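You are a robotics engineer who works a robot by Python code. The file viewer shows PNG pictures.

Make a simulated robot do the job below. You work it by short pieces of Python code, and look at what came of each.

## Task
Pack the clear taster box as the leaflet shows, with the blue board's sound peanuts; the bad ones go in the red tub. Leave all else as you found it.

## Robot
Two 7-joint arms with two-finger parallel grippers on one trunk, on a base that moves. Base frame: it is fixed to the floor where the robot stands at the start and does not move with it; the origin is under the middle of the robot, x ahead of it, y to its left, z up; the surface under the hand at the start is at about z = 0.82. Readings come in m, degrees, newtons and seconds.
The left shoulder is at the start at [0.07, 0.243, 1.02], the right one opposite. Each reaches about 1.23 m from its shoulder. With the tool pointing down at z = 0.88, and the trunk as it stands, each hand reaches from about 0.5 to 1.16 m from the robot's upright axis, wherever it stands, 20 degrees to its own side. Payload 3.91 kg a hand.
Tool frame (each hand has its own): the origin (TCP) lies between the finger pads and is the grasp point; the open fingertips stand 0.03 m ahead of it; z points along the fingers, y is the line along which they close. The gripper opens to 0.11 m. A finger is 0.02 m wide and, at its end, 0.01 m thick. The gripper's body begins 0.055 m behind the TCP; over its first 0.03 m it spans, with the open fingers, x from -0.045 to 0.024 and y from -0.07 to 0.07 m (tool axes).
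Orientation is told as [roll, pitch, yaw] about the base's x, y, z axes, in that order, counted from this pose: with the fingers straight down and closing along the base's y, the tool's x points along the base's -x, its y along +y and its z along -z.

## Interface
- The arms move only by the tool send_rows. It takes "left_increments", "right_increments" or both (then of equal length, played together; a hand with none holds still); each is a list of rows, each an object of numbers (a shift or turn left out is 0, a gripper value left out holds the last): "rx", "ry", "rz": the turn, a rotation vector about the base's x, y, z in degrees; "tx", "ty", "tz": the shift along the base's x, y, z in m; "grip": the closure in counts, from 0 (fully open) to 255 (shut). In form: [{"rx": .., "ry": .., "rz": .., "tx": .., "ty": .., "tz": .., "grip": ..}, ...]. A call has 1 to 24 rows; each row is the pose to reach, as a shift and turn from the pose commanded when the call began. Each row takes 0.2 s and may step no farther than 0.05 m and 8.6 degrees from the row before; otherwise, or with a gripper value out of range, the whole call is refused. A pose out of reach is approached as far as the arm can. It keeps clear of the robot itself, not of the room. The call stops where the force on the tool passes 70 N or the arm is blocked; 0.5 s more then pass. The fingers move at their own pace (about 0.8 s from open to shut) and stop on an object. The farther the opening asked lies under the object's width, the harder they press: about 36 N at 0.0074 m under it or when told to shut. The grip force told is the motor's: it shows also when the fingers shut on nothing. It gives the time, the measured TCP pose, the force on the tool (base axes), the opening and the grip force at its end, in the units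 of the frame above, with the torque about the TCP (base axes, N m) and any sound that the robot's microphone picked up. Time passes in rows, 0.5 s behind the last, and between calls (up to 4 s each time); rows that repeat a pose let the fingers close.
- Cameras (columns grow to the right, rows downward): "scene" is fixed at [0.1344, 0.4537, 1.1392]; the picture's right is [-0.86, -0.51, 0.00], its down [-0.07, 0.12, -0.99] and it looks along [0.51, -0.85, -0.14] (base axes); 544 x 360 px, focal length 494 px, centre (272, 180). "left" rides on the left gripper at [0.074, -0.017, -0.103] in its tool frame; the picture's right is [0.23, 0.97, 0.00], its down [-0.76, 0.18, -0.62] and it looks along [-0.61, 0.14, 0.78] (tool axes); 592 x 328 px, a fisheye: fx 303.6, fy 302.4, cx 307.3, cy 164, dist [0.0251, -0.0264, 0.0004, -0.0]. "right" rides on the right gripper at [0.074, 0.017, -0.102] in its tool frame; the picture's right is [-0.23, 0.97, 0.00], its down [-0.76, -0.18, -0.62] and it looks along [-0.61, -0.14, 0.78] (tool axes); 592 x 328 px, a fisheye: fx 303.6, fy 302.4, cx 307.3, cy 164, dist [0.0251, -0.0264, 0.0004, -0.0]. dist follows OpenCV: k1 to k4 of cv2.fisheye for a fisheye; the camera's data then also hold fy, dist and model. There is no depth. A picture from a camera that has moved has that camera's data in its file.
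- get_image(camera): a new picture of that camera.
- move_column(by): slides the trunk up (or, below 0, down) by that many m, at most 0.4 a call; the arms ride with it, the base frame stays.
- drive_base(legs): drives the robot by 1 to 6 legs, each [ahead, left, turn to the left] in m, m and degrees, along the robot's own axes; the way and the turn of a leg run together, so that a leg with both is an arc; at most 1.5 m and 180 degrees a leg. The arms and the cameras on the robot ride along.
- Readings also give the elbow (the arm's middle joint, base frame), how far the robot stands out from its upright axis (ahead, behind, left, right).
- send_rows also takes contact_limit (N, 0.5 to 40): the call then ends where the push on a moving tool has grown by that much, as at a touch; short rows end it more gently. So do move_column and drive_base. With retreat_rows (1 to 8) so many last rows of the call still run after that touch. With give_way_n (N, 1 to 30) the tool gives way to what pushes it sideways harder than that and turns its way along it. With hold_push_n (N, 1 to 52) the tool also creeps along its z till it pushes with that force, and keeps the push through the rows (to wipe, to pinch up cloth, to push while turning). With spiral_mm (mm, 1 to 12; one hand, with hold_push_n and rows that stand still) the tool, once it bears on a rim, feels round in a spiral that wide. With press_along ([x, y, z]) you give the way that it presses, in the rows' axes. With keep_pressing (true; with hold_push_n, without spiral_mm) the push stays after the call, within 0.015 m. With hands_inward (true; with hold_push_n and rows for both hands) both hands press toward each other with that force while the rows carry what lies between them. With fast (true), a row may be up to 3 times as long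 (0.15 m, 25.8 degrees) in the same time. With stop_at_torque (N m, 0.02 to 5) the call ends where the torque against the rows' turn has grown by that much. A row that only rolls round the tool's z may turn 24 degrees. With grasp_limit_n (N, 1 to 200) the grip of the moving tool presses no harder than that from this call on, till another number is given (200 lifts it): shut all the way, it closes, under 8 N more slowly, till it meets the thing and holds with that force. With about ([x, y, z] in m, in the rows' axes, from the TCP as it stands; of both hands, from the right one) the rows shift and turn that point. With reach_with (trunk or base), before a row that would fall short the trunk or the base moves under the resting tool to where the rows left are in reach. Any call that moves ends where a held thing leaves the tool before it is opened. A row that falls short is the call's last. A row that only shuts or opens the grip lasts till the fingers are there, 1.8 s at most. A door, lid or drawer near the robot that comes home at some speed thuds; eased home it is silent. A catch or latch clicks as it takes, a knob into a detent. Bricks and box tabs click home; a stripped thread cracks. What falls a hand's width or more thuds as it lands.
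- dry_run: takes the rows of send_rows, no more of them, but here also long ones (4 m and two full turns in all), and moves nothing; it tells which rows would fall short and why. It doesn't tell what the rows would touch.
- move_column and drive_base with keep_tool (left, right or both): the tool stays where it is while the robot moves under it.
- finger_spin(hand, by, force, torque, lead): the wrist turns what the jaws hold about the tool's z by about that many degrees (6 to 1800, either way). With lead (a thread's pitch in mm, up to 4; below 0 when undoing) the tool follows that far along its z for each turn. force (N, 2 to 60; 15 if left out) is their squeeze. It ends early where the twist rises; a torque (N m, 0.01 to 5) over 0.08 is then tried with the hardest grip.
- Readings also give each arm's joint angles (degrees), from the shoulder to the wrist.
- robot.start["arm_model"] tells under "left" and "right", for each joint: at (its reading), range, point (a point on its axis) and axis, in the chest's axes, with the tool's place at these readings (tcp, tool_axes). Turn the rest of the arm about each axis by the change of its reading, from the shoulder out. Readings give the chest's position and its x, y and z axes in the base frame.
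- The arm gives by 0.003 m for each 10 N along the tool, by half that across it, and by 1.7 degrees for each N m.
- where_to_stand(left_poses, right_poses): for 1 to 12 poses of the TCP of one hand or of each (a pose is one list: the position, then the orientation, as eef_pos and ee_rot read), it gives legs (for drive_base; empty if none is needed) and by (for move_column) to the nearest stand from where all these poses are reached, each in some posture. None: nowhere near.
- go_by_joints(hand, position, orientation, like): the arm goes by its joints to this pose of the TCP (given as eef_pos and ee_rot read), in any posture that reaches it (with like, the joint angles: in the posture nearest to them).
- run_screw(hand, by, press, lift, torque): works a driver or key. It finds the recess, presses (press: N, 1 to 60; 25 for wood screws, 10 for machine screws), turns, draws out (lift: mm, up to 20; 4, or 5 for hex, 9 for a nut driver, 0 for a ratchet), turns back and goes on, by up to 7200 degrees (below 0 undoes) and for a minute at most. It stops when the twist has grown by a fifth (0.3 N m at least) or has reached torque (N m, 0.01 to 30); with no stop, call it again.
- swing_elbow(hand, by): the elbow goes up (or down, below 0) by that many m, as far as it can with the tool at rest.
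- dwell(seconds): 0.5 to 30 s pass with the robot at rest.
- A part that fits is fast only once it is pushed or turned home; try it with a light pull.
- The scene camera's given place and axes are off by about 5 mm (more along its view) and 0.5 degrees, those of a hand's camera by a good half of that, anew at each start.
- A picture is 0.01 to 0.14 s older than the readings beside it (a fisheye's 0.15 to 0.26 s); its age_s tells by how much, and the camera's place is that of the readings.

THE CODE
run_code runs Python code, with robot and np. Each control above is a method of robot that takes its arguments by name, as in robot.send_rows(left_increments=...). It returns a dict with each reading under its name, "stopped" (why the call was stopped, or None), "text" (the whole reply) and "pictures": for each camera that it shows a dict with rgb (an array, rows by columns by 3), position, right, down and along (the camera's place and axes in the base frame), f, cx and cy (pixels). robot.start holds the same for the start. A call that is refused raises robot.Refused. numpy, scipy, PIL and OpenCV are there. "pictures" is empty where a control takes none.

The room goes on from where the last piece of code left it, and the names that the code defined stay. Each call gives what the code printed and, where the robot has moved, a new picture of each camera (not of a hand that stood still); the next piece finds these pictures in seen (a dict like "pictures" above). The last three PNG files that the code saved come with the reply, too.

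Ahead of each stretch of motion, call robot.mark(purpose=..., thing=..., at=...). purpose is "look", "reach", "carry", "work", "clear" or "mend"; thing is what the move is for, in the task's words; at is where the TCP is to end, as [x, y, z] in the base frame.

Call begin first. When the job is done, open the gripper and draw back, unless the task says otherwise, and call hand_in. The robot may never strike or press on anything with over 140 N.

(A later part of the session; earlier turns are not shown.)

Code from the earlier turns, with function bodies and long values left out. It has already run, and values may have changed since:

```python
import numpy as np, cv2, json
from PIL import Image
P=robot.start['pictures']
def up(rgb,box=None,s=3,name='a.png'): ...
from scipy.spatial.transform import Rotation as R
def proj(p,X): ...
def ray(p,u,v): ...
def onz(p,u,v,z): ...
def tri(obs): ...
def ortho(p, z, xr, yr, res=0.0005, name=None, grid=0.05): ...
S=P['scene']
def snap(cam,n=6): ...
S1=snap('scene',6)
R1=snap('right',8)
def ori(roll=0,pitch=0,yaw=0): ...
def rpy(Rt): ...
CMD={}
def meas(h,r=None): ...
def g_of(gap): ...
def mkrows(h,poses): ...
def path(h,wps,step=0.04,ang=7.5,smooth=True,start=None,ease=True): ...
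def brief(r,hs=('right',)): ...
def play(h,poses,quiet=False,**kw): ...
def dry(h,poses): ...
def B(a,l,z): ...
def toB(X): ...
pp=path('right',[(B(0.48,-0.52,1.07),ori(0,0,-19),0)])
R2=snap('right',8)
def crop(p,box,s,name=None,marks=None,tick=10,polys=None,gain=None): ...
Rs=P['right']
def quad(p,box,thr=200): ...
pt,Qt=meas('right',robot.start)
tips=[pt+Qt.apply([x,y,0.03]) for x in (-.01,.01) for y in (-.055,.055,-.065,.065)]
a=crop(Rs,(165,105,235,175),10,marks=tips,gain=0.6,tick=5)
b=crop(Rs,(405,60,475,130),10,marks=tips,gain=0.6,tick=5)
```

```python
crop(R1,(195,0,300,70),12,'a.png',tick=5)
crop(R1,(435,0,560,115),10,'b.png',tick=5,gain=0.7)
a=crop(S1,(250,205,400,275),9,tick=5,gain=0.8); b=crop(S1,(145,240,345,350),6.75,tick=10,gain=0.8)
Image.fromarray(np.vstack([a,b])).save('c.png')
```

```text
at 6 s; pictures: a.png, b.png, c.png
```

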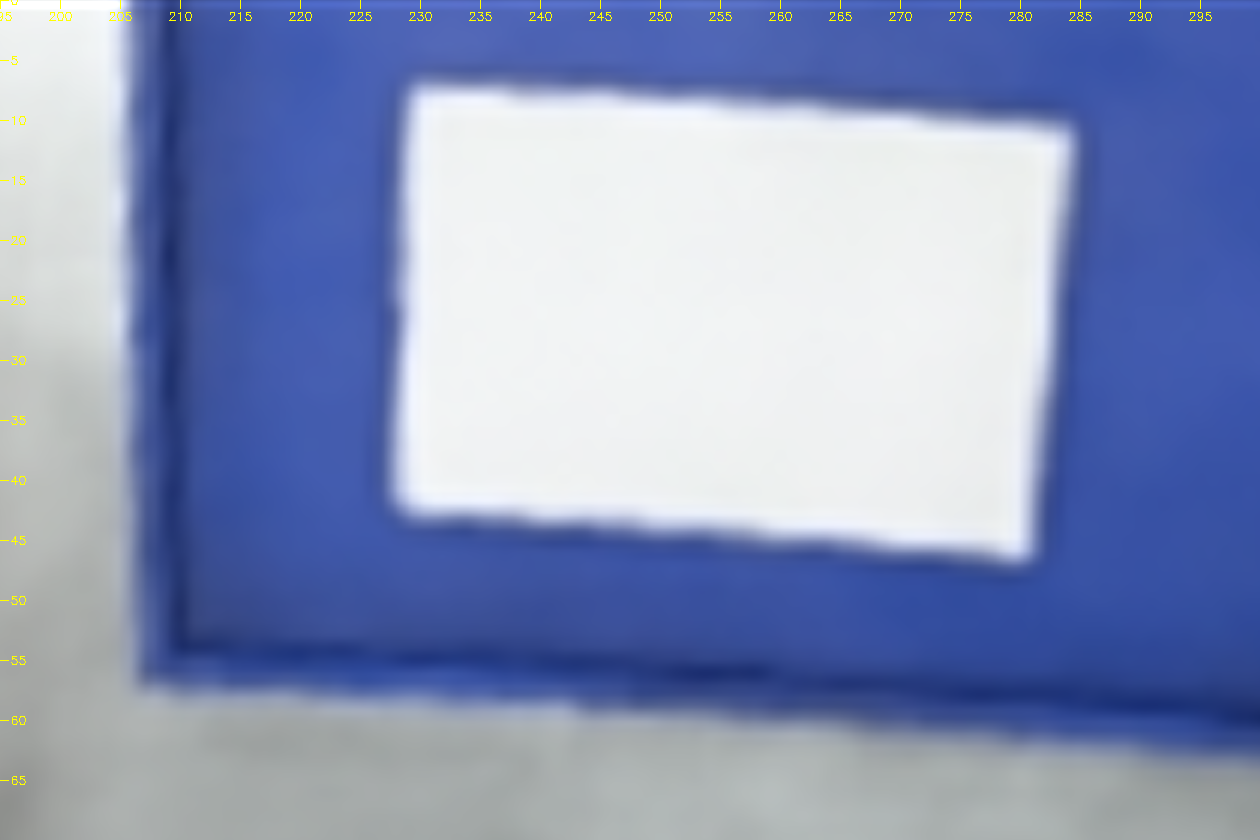

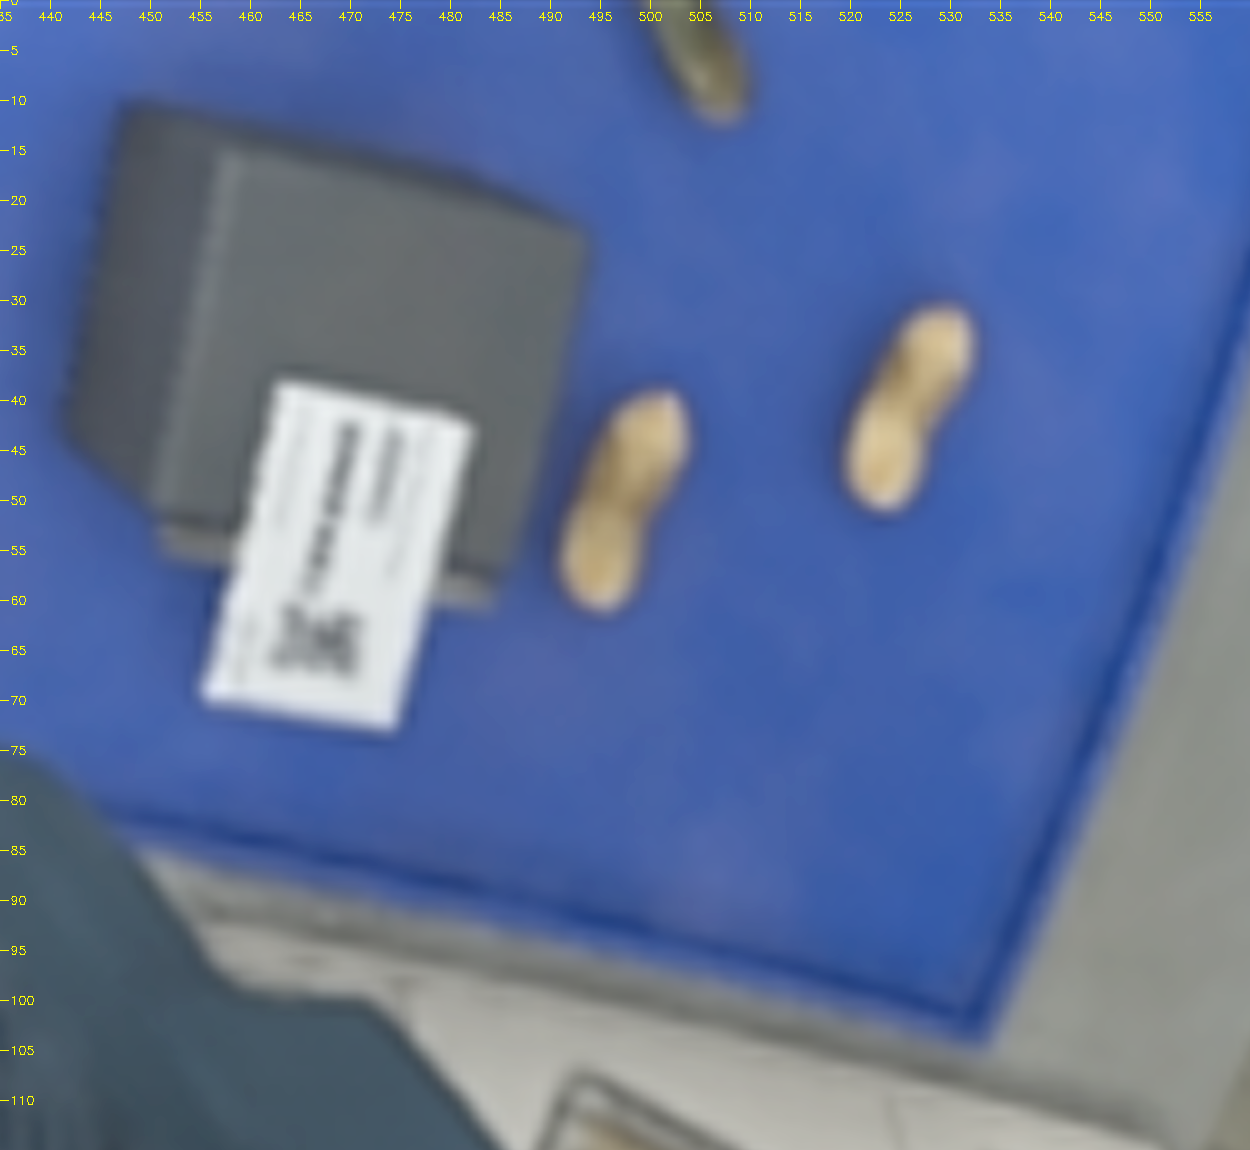

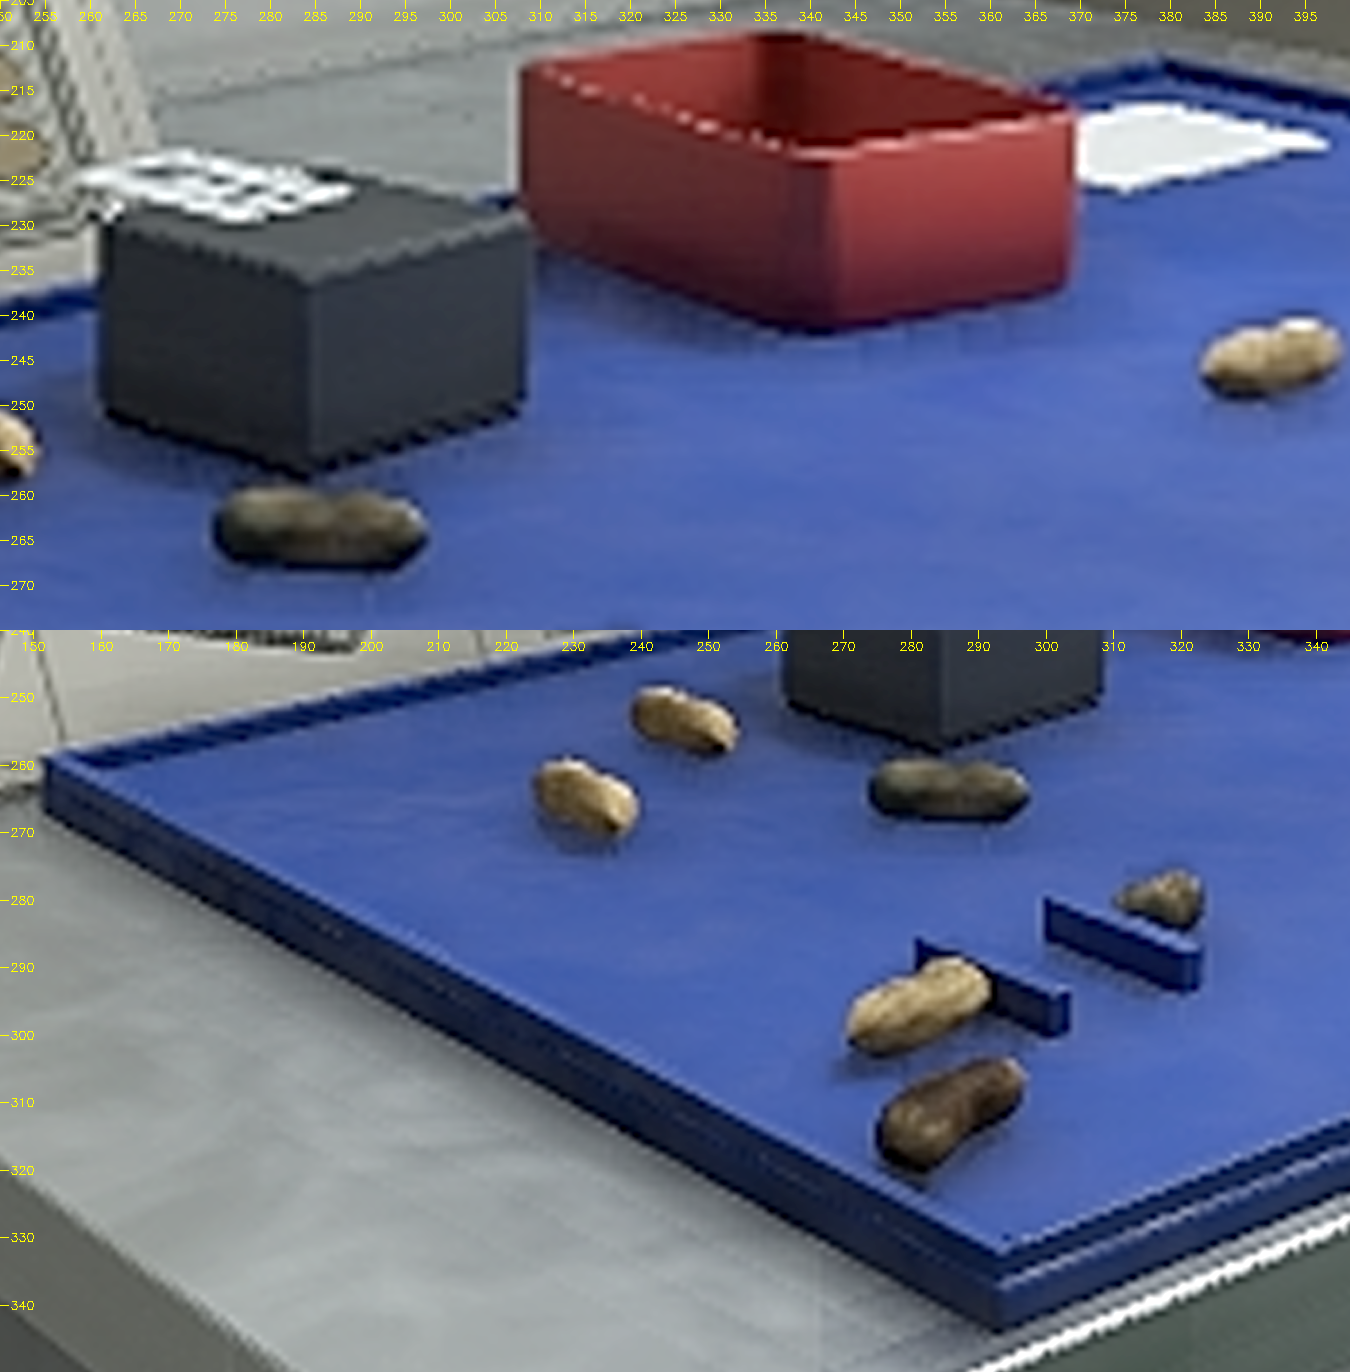

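```python
from scipy.optimize import least_squares
def blob(p,u,v,rad=22,thr=-25,s=4):
    x0,y0=int(u-rad),int(v-rad)
    im=cv2.warpAffine(p['rgb'],np.array([[s,0,-x0*s],[0,s,-y0*s]],float),(2*rad*s,2*rad*s),flags=cv2.INTER_LINEAR).astype(int)
    m=((im[...,0]-im[...,2])>thr).astype(np.uint8)
    n,lab=cv2.connectedComponents(m); k=lab[int((v-y0)*s),int((u-x0)*s)]
    if k==0: return None
    yy,xx=np.nonzero(lab==k); return np.stack([xx/s+x0,yy/s+y0],1)
def cen(p,u,v,**k):
    b=blob(p,u,v,**k); return tuple(b.mean(0))
VW={'Rs':('right',Rs),'R1':('right',R1),'R2':('right',R2),'S':('scene',S1)}
OB={
'padNR':{'Rs':(183.3,40.5),'R1':(229,6.8),'S':(398.5,221)},
'padNL':{'Rs':(269.8,44.4),'R1':(284.7,10.4),'S':(374.5,226.3),'R2':(337.5,199.5)},
'padFL':{'Rs':(265.8,100.3),'R1':(281,46.9)},
'padFR':{'Rs':(186.5,94.2),'R1':(227.5,42.8),'S':(378,216.2)},
'labNR':{'Rs':(538.2,94.8),'R1':(462.7,37.8),'S':(290,226)},
'labNL':{'Rs':(559.8,99.5),'R1':(482.5,42.6),'S':(276.5,230)},
'labFL':{'Rs':(542.7,140.4),'R1':(474.6,73.2),'S':(257.5,224.8)},
'labFR':{'Rs':(520.8,137.8),'R1':(454.8,70.2),'S':(271,221.5)},
'dispNLtop':{'Rs':(577,72.3),'R1':(494,23),'S':(284.5,235.8)},
'dispNRtop':{'Rs':(537.3,61.2),'R1':(457.5,15),'S':(308.8,228.8)},
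'dispNRbot':{'Rs':(515,47.5),'R1':(447,9.8),'S':(308.8,250.5)},
'bFR':{'R1':(206.5,57.3),'S':(379,211),'Rs':(158.5,115.3)},
'bFL':{'R1':(533.7,105),'S':(151.5,259)},
'bNR':{'R2':(173,26.2),'S':(528,241.8)},
'p_far1':{'R1':cen(R1,497,50),'S':cen(S1,246,253)},
'p_far2':{'R1':cen(R1,526,41),'S':cen(S1,232,265)},
'p_near':{'R2':cen(R2,349,42,rad=28),'S':cen(S1,454,248)},
'p_lid':{'R2':cen(R2,263,158,rad=24),'S':(432.8,226.3)},
'b_green':{'Rs':(582.7,37.8),'R2':(565,113),'S':(285.5,263.7)},
}
TIPS={'right':[((0.01,-0.055,0.03),(205.7,120.8)),((-0.01,-0.055,0.03),(219,149)),((0.01,0.055,0.03),(420.3,76.3)),((-0.01,0.055,0.03),(421.3,110))]}
def corr(p,c):
    # c: shift (camera axes) and turn (camera axes)
    M=np.stack([p['right'],p['down'],p['along']],1); M=R.from_matrix(M).as_matrix()
    q=dict(p); q['position']=np.asarray(p['position'])+M@c[:3]; M2=M@R.from_rotvec(c[3:6]).as_matrix()
    q['right'],q['down'],q['along']=M2.T; return q
def toolcam(p,r,h):
    pt,Qt=meas(h,r); q=dict(p); q['position']=Qt.inv().apply(p['position']-pt)
    for k in ('right','down','along'): q[k]=Qt.inv().apply(p[k])
    return q
TC={'right':toolcam(Rs,robot.start,'right'),'left':toolcam(P['left'],robot.start,'left')}
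CAL={'right':np.zeros(6),'scene':np.zeros(6),'left':np.zeros(6)}
def BA(show=True):
    names=list(OB); X0=np.array([tri([(VW[k][1],*uv) for k,uv in OB[n].items()])[0] for n in names])
    def res(x,pr=False):
        c={'right':x[:6],'scene':x[6:12]}; X=x[12:].reshape(-1,3); cams={k:corr(p,c[h]) for k,(h,p) in VW.items()}; out=[]
        for n,Xi in zip(names,X):
            e=[proj(cams[k],Xi)-uv for k,uv in OB[n].items()]
            sg=1.0 if n[1]=='_' else 0.6
            out+= list(np.ravel(e)/sg)
            if pr: print(n,Xi.round(4),toB(Xi).round(4),np.round(e,1).tolist())
        tc=corr(TC['right'],c['right'])
        e=[proj(tc,np.array(t))-uv for t,uv in TIPS['right']]; out+=list(np.ravel(e)/1.0)
        if pr: print('tips',np.round(e,1).tolist())
        out+=list(x[:3]/0.003)+list(x[3:6]/np.radians(.3))+list(x[6:9]/[.005,.005,.008])+list(x[9:12]/np.radians(.5))
        return np.array(out)
    s=least_squares(res,np.r_[np.zeros(12),X0.ravel()],loss='soft_l1',x_scale=0.003)
    res(s.x,show); CAL['right']=s.x[:6]; CAL['scene']=s.x[6:12]
    print('right',(s.x[:3]*1000).round(1),np.degrees(s.x[3:6]).round(2),'scene',(s.x[6:9]*1000).round(1),np.degrees(s.x[9:12]).round(2))
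    return dict(zip(names,s.x[12:].reshape(-1,3)))
PT=BA()
```

```text
padNR [ 0.5082 -0.845   0.8289] [ 0.7556 -0.6335  0.8289] [[-0.0, -0.3], [-0.1, 0.2], [-0.5, -0.1]]
padNL [ 0.5417 -0.7536  0.8292] [ 0.7576 -0.5362  0.8292] [[0.2, 0.1], [-0.3, 0.1], [0.3, -0.1], [0.0, -0.1]]
padFL [ 0.6049 -0.7772  0.8302] [ 0.825  -0.538   0.8302] [[0.1, 0.0], [-0.2, -0.1]]
padFR [ 0.5713 -0.8684  0.8299] [ 0.8229 -0.6351  0.8299] [[-0.1, 0.0], [0.3, 0.1], [0.3, 0.1]]
labNR [ 0.6306 -0.4603  0.8797] [ 0.7461 -0.2299  0.8797] [[0.1, 0.0], [-0.0, 0.3], [0.3, 0.2]]
labNL [ 0.6421 -0.4196  0.8789] [ 0.7437 -0.1877  0.8789] [[0.1, 0.1], [-0.2, -0.4], [-0.3, -0.1]]
labFL [ 0.7005 -0.4361  0.8799] [ 0.8044 -0.1843  0.8799] [[-0.0, -0.1], [-0.2, -0.3], [-0.6, -0.4]]
labFR [ 0.6892 -0.4768  0.8798] [ 0.8069 -0.2264  0.8798] [[-0.2, 0.2], [0.2, -0.4], [-0.1, -0.1]]
dispNLtop [ 0.6075 -0.3931  0.877 ] [ 0.7024 -0.1739  0.877 ] [[-0.0, 0.1], [-0.0, -0.3], [-0.1, -0.0]]
dispNRtop [ 0.5887 -0.4671  0.8776] [ 0.7087 -0.25    0.8776] [[-0.1, 0.1], [0.2, 0.1], [0.4, 0.2]]
dispNRbot [ 0.5891 -0.4669  0.8304] [ 0.709  -0.2497  0.8304] [[0.1, -0.2], [-0.2, 0.2], [-0.1, -0.0]]
bFR [ 0.5849 -0.9155  0.8351] [ 0.8511 -0.6752  0.8351] [[0.0, 0.3], [0.1, -0.1], [0.0, -0.1]]
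bFL [ 0.8229 -0.2387  0.8352] [0.8558 0.0423 0.8352] [[0.0, 0.1], [0.0, 0.0]]
bNR [ 0.1908 -0.7782  0.8322] [ 0.4337 -0.6737  0.8322] [[-0.1, -0.1], [-0.3, 0.0]]
p_far1 [ 0.6771 -0.3602  0.8371] [ 0.7575 -0.1202  0.8371] [[0.1, 0.2], [0.2, 0.1]]
p_far2 [ 0.6613 -0.2856  0.8366] [ 0.7183 -0.0547  0.8366] [[0.1, 0.2], [0.2, 0.1]]
p_near [ 0.3206 -0.6205  0.8371] [ 0.5052 -0.4823  0.8371] [[0.0, 0.1], [0.1, 0.1]]
p_lid [ 0.4061 -0.8011  0.8359] [ 0.6448 -0.6252  0.8359] [[0.1, 0.1], [0.2, 0.1]]
b_green [ 0.5765 -0.3435  0.8366] [ 0.6569 -0.1371  0.8366] [[0.5, -0.0], [-0.3, 0.4], [0.2, 0.5]]
tips [[-0.3, -1.3], [0.6, 0.6], [-0.4, -0.5], [0.0, 1.1]]
right [-2.8  0.5  0.8] [-0.05 -0.33  0.03] scene [ 0.6  3.9 -0.2] [-0.17  0.09 -0.06]
at 6 s; pictures: none, as the robot has not moved
```

```python
def C(p,h='right'): return corr(p,CAL[h])
Sc=C(S1,'scene'); S0c=C(S,'scene'); R2c=C(R2); R1c=C(R1); Rsc=C(Rs)
def rrect(hx,hy,r,n=6):
    pts=[]
    for (sx,sy,a0) in ((1,1,0),(-1,1,90),(-1,-1,180),(1,-1,270)):
        for a in np.radians(np.linspace(a0,a0+90,n)): pts.append([sx*(hx-r)+r*np.cos(a),sy*(hy-r)+r*np.sin(a)])
    pts.append(pts[0]); return np.array(pts)
def boxmodel(b,lid=None):
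    cx,cy,yaw,hx,hy,zr,ang=b[:7]
    if lid is not None: ang=lid
    Rz=R.from_euler('z',yaw,degrees=True); o=np.array([cx,cy,0])
    rr=rrect(hx,hy,0.014); rim=np.c_[rr,np.full(len(rr),zr)]
    hp=np.array([hx+0.001,0,zr]); Ry=R.from_euler('y',ang,degrees=True)
    lidp=Ry.apply(rim-hp)+hp
    return Rz.apply(rim)+o, Rz.apply(lidp)+o
def dens(Xs,n=12): return np.concatenate([np.linspace(Xs[i],Xs[i+1],n) for i in range(len(Xs)-1)])
def dpoly(p,Xs,pts):
    uv=proj(p,Xs); a=uv[:-1]; d=uv[1:]-a; out=[]
    for q in pts:
        t=np.clip(((q-a)*d).sum(1)/np.maximum((d*d).sum(1),1e-12),0,1); out.append(np.linalg.norm(a+t[:,None]*d-q,axis=1).min())
    return np.array(out)
rimR2=np.array([(230,60.7),(260,57.3),(290,54.3),(206.7,75),(211,95),(217,115),(318.5,70),(320,95),(321.3,115),(250,133.5),(280,131.8),(305,130)])
rimS=np.array([(445,230.8),(455,233),(475,233.8),(485,231.5),(496.5,228.3),(485,225),(472,222),(452,222.3)])
lidR2=np.array([(224.3,148),(226,170),(229,192),(250,206.3),(280,205),(323.5,150),(324.7,175),(325.7,192)])
lidS=np.array([(420,199.7),(430,198),(442,201.3),(448,207),(455,214),(405.5,202),(410,207.5)])
def rb(b):
    rim,lid=boxmodel(b); rim=dens(rim,4); lid=dens(lid,4)
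    return np.r_[dpoly(R2c,rim,rimR2),dpoly(S0c,rim,rimS),dpoly(R2c,lid,lidR2),dpoly(S0c,lid,lidS)]
s=least_squares(rb,[0.325,-0.725,-27,0.048,0.063,0.862,138],x_scale=[.002,.002,1,.002,.002,.002,1])
BOX=s.x; print(BOX.round(4),s.fun.round(1))
rim,lid=boxmodel(BOX)
crop(R2c,(195,45,345,215),7,'a.png',polys=[rim,lid]); crop(Sc,(395,190,495,260),14,'b.png',tick=5,polys=[rim,lid])
def orthoF(p,z,c,yaw,hw,res=0.0002,name=None,grid=0.01,gain=None,polys=None):
    n=int(2*hw/res); t=hw-np.arange(n)*res; A,Lf=np.meshgrid(t,t,indexing='ij')
    cs,sn=np.cos(np.radians(yaw)),np.sin(np.radians(yaw))
    X=np.stack([c[0]+A*cs-Lf*sn,c[1]+A*sn+Lf*cs,np.full_like(A,z)],-1)
    uv=proj(p,X).astype(np.float32); im=np.ascontiguousarray(cv2.remap(p['rgb'],uv[...,0],uv[...,1],cv2.INTER_CUBIC))
    if gain: im=np.clip(255*(im/255.)**gain,0,255).astype(np.uint8)
    k=int(hw/grid)
    for i in range(-k,k+1):
        q=int(round((hw-i*grid)/res))
        cv2.putText(im,'%d'%round(i*grid*1000),(2,q+4),0,0.4,(255,255,0),1); cv2.putText(im,'%d'%round(i*grid*1000),(q-10,12),0,0.4,(255,255,0),1)
        for j in range(-k,k+1):
            cv2.drawMarker(im,(int(round((hw-j*grid)/res)),q),(255,255,0) if (i or j) else (255,0,0),cv2.MARKER_CROSS,3 if (i or j) else 11,1)
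    for Xs in (polys or []):
        D=np.asarray(Xs)[:,:2]-c[:2]; a=D[:,0]*cs+D[:,1]*sn; l=-D[:,0]*sn+D[:,1]*cs
        cv2.polylines(im,[np.stack([(hw-l)/res,(hw-a)/res],1).astype(np.int32)],False,(255,60,60),1,cv2.LINE_AA)
    if name: Image.fromarray(im).save(name)
    return im
a=orthoF(R2c,0.829,BOX[:2],BOX[2],0.08); b=orthoF(R2c,BOX[5],BOX[:2],BOX[2],0.08)
Image.fromarray(np.hstack([a,b])).save('c.png')
```

```text
[ 3.21700e-01 -7.31400e-01 -2.76651e+01  4.81000e-02  6.33000e-02
  8.59200e-01  1.53487e+02] [0.3 0.3 0.5 0.1 0.5 0.2 0.  0.1 0.1 0.7 1.1 0.9 0.1 0.3 0.6 0.4 0.2 0.2
 0.1 0.1 0.6 0.3 0.2 0.4 0.6 0.3 0.1 0.2 0.4 0.  0.6 0.  0.9 0.6 1.8]
at 6 s; pictures: a.png, b.png, c.png
```

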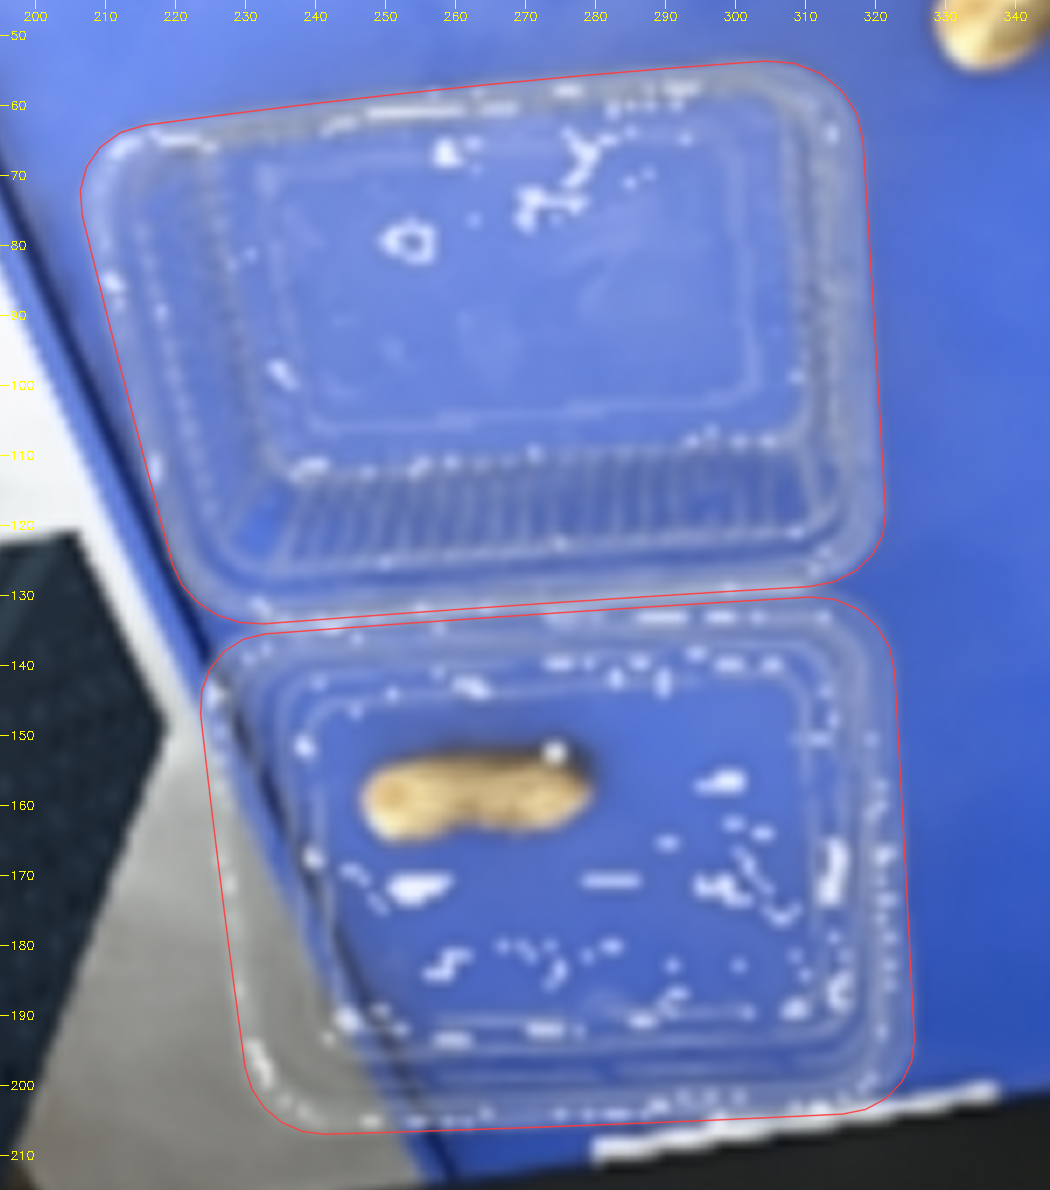

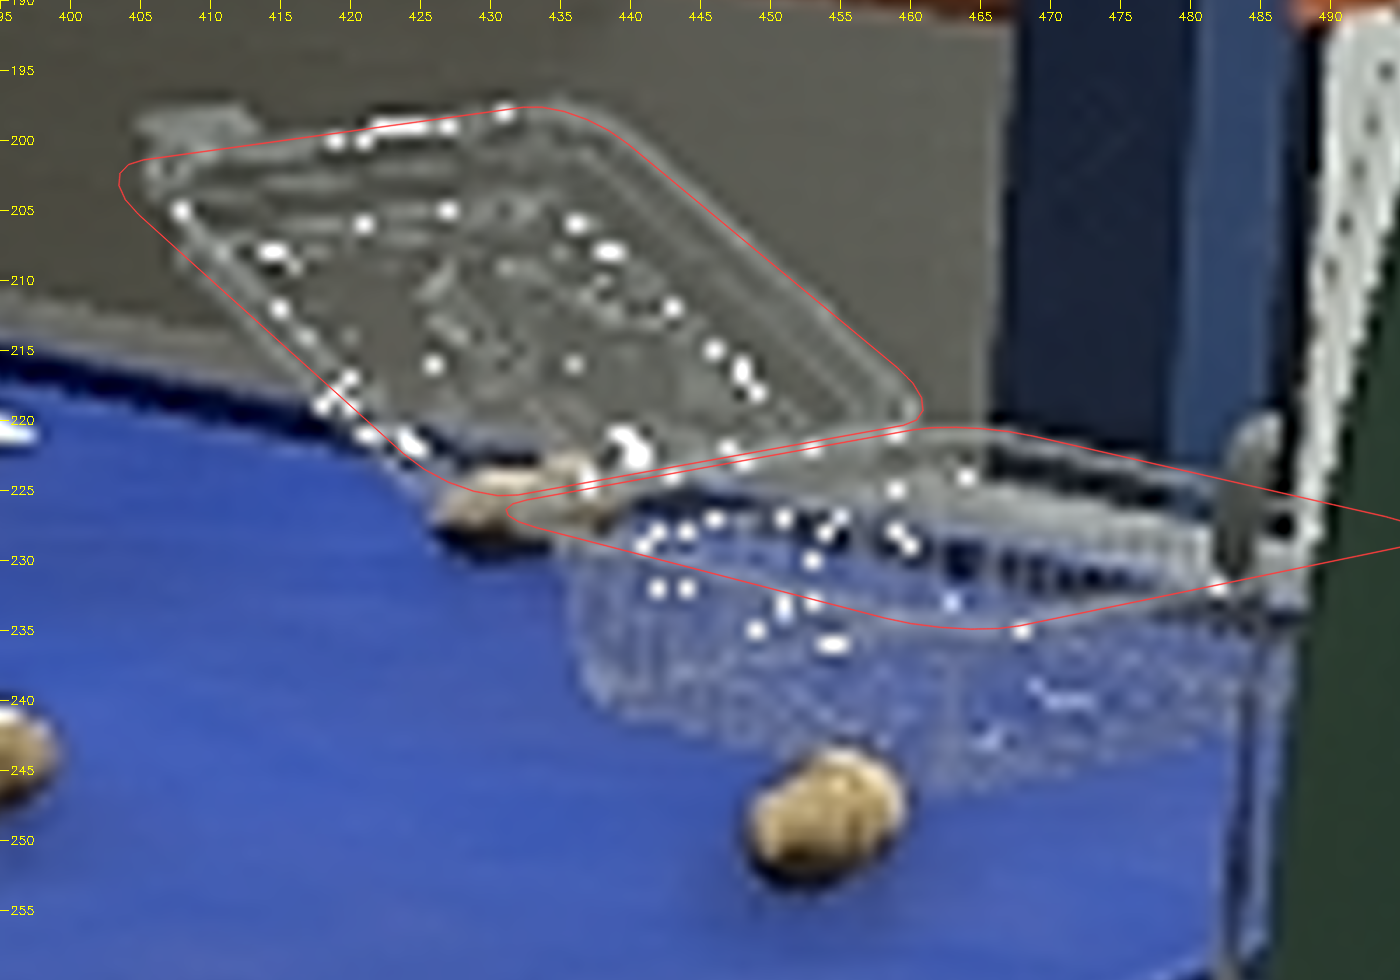

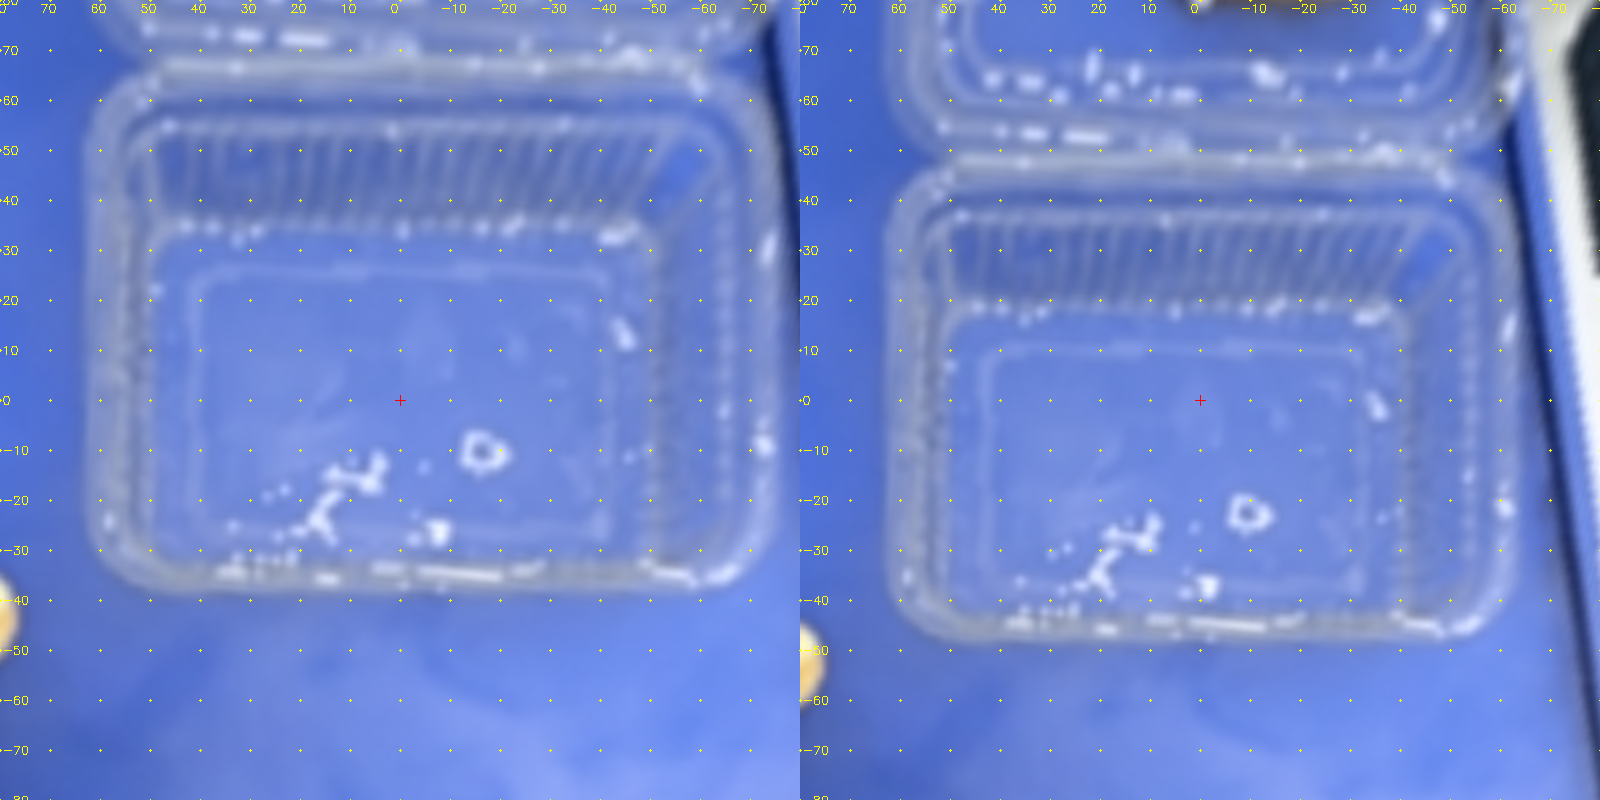

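```python
padc=np.mean([PT[k] for k in ('padNR','padNL','padFL','padFR')],0); print(padc)
pp=path('right',[(np.array([0.47,-0.76,1.0]),ori(0,0,45),40),(np.r_[padc[:2],0.905],ori(0,0,69.7),g_of(0.083))],ang=8)
print(len(pp)); d=dry('right',pp)
if 'every row' in d['text']:
    robot.mark(purpose="reach", thing="pad", at=pp[-1][0].tolist())
    r=play('right',pp)
    R3=snap('right',8); R3c=C(R3)
    up(R3['rgb'],None,2.5,'a.png')
    orthoF(R3c,0.829,padc,-20.3,0.08,name='b.png')
```

```text
[ 0.55650826 -0.81106439  0.82951832]
13
every row is in reach
t 10.0 stopped None
right [0.5536, -0.8065, 0.9065] [-0.2, -0.3, 69.9] F [0.3, 0.0, -0.3] gap 0.0871 gf 0.1 J [-44.3, 81.1, 36.4, 97.1, 82.4, -81.9, -68.0] elb [0.0488, -0.78, 1.1743]
  > right joints allow a turn about the tool's z of: [240.0, -100.0]
  err mm [-2.9  4.6  1.5]
at 10 s; pictures: scene, right, a.png, b.png
```

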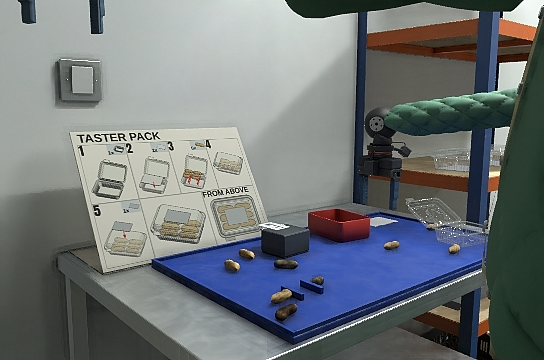

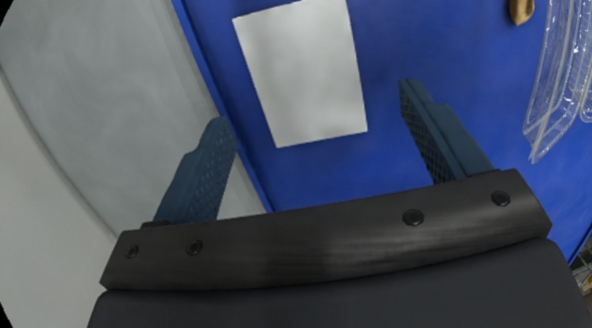

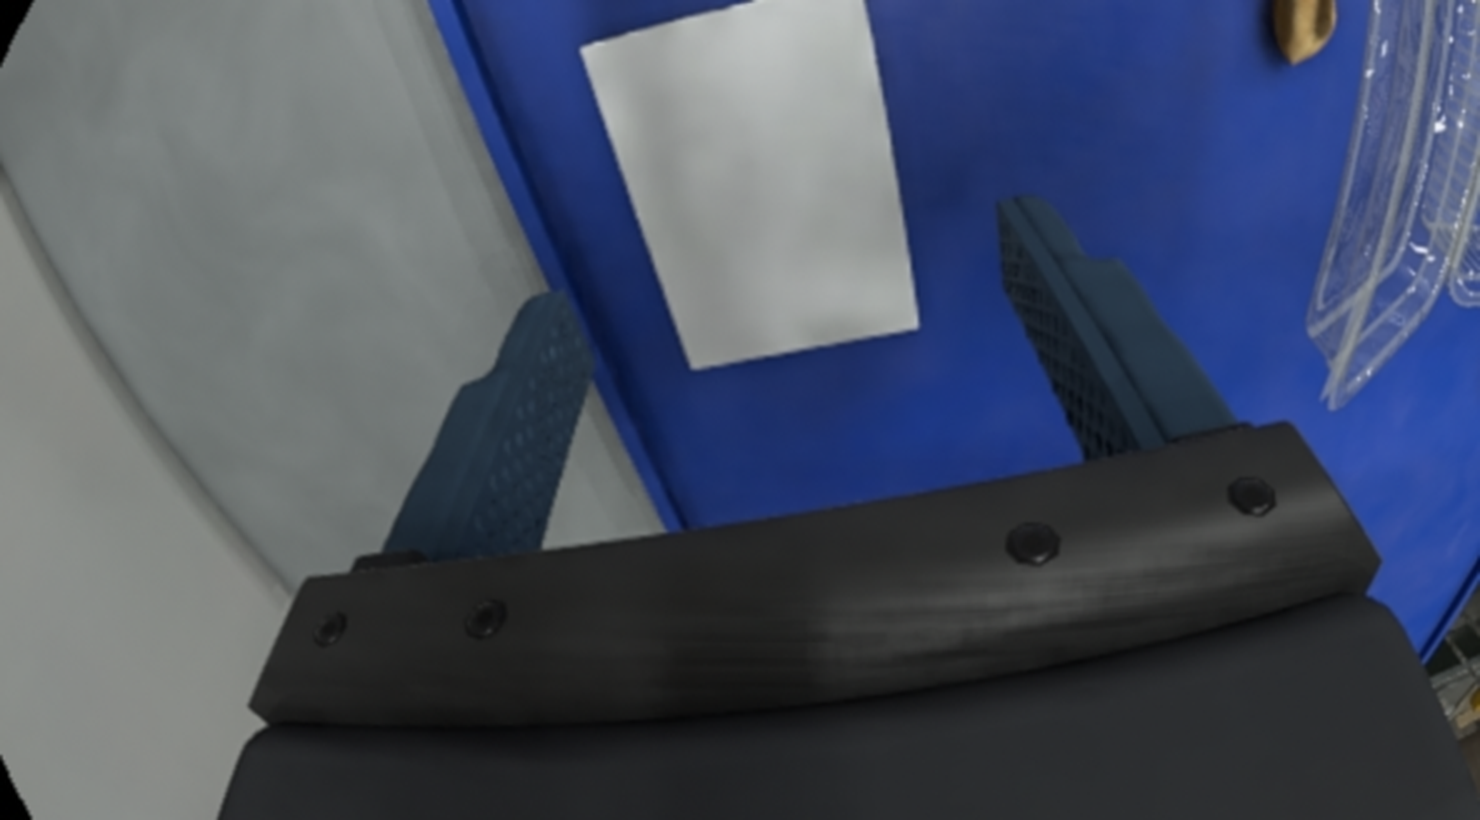

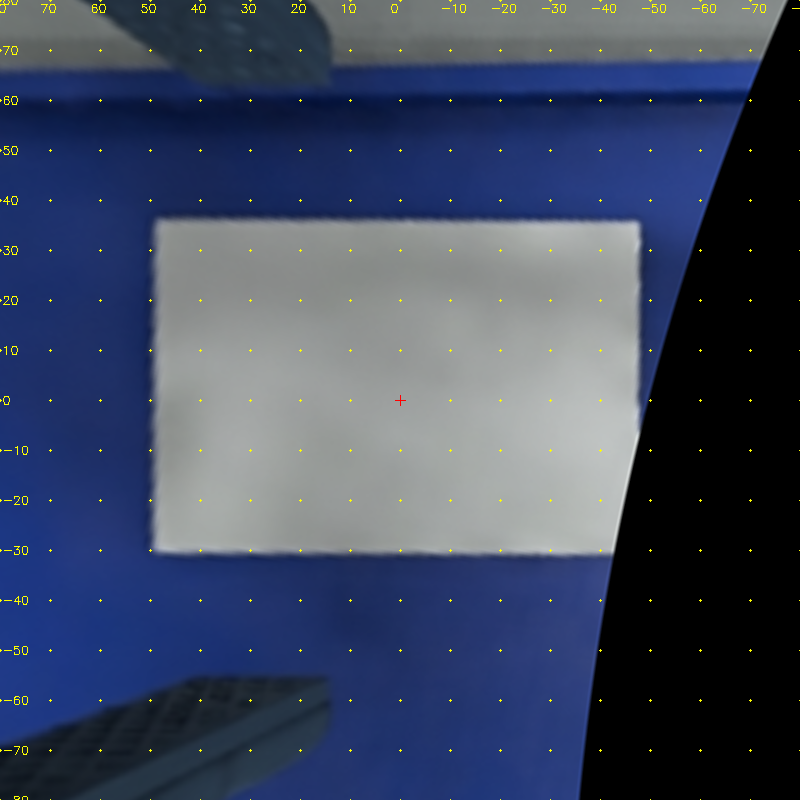

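```python
g=robot.get_image(camera='right'); print(g['text']); print(g['pictures']['right']['position'],R3['position'],r['pictures']['right']['position'])
a=crop(R3,(222,0,372,155),8,'a.png',tick=10)
crop(R3,(490,0,592,175),8,'b.png',tick=10,gain=0.7)
a=crop(R3,(170,105,250,205),8,gain=0.5,tick=5); b=crop(R3,(390,70,470,170),8,gain=0.5,tick=5)
Image.fromarray(np.hstack([a,b])).save('c.png')
```

```text
taken
Traceback (most recent call last):
  File "code15", line 2, in <module>
    g=robot.get_image(camera='right'); print(g['text']); print(g['pictures']['right']['position'],R3['position'],r['pictures']['right']['position'])
                                                                                                                 ~~~~~~~~~~~~~^^^^^^^^^
KeyError: 'right'
at 10 s; pictures: none, as the robot has not moved
```

```python
print(g.keys(), r['pictures'].keys())
def pose_from_cam(p,h='right'):
    t=TC[h]; Mt=R.from_matrix(np.stack([t['right'],t['down'],t['along']],1)); Mw=R.from_matrix(np.stack([p['right'],p['down'],p['along']],1))
    Q=Mw*Mt.inv(); return np.asarray(p['position'])-Q.apply(t['position']),Q
for p in (R2,R3,seen.get('right',R3)):
    a,Q=pose_from_cam(p); print(a.round(4),rpy(Q).round(2))
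print(CMD['right'][0],rpy(CMD['right'][1]))
a=crop(R3,(222,0,372,155),8,'a.png',tick=10)
crop(R3,(490,0,592,175),8,'b.png',tick=10,gain=0.7)
a=crop(R3,(170,105,250,205),8,gain=0.5,tick=5); b=crop(R3,(390,70,470,170),8,gain=0.5,tick=5)
Image.fromarray(np.hstack([a,b])).save('c.png')
```

```text
dict_keys(['stopped', 'text', 'taken', 'pictures']) dict_keys([])
[ 0.2813 -0.644   1.0715] [ -0.24  -0.38 -18.84]
[ 0.5556 -0.8091  0.9056] [-0.2  -0.23 69.48]
[ 0.5556 -0.8091  0.9056] [-0.2  -0.23 69.48]
[ 0.55650826 -0.81106439  0.905     ] [ 0.   0.  69.7]
at 10 s; pictures: a.png, b.png, c.png
```

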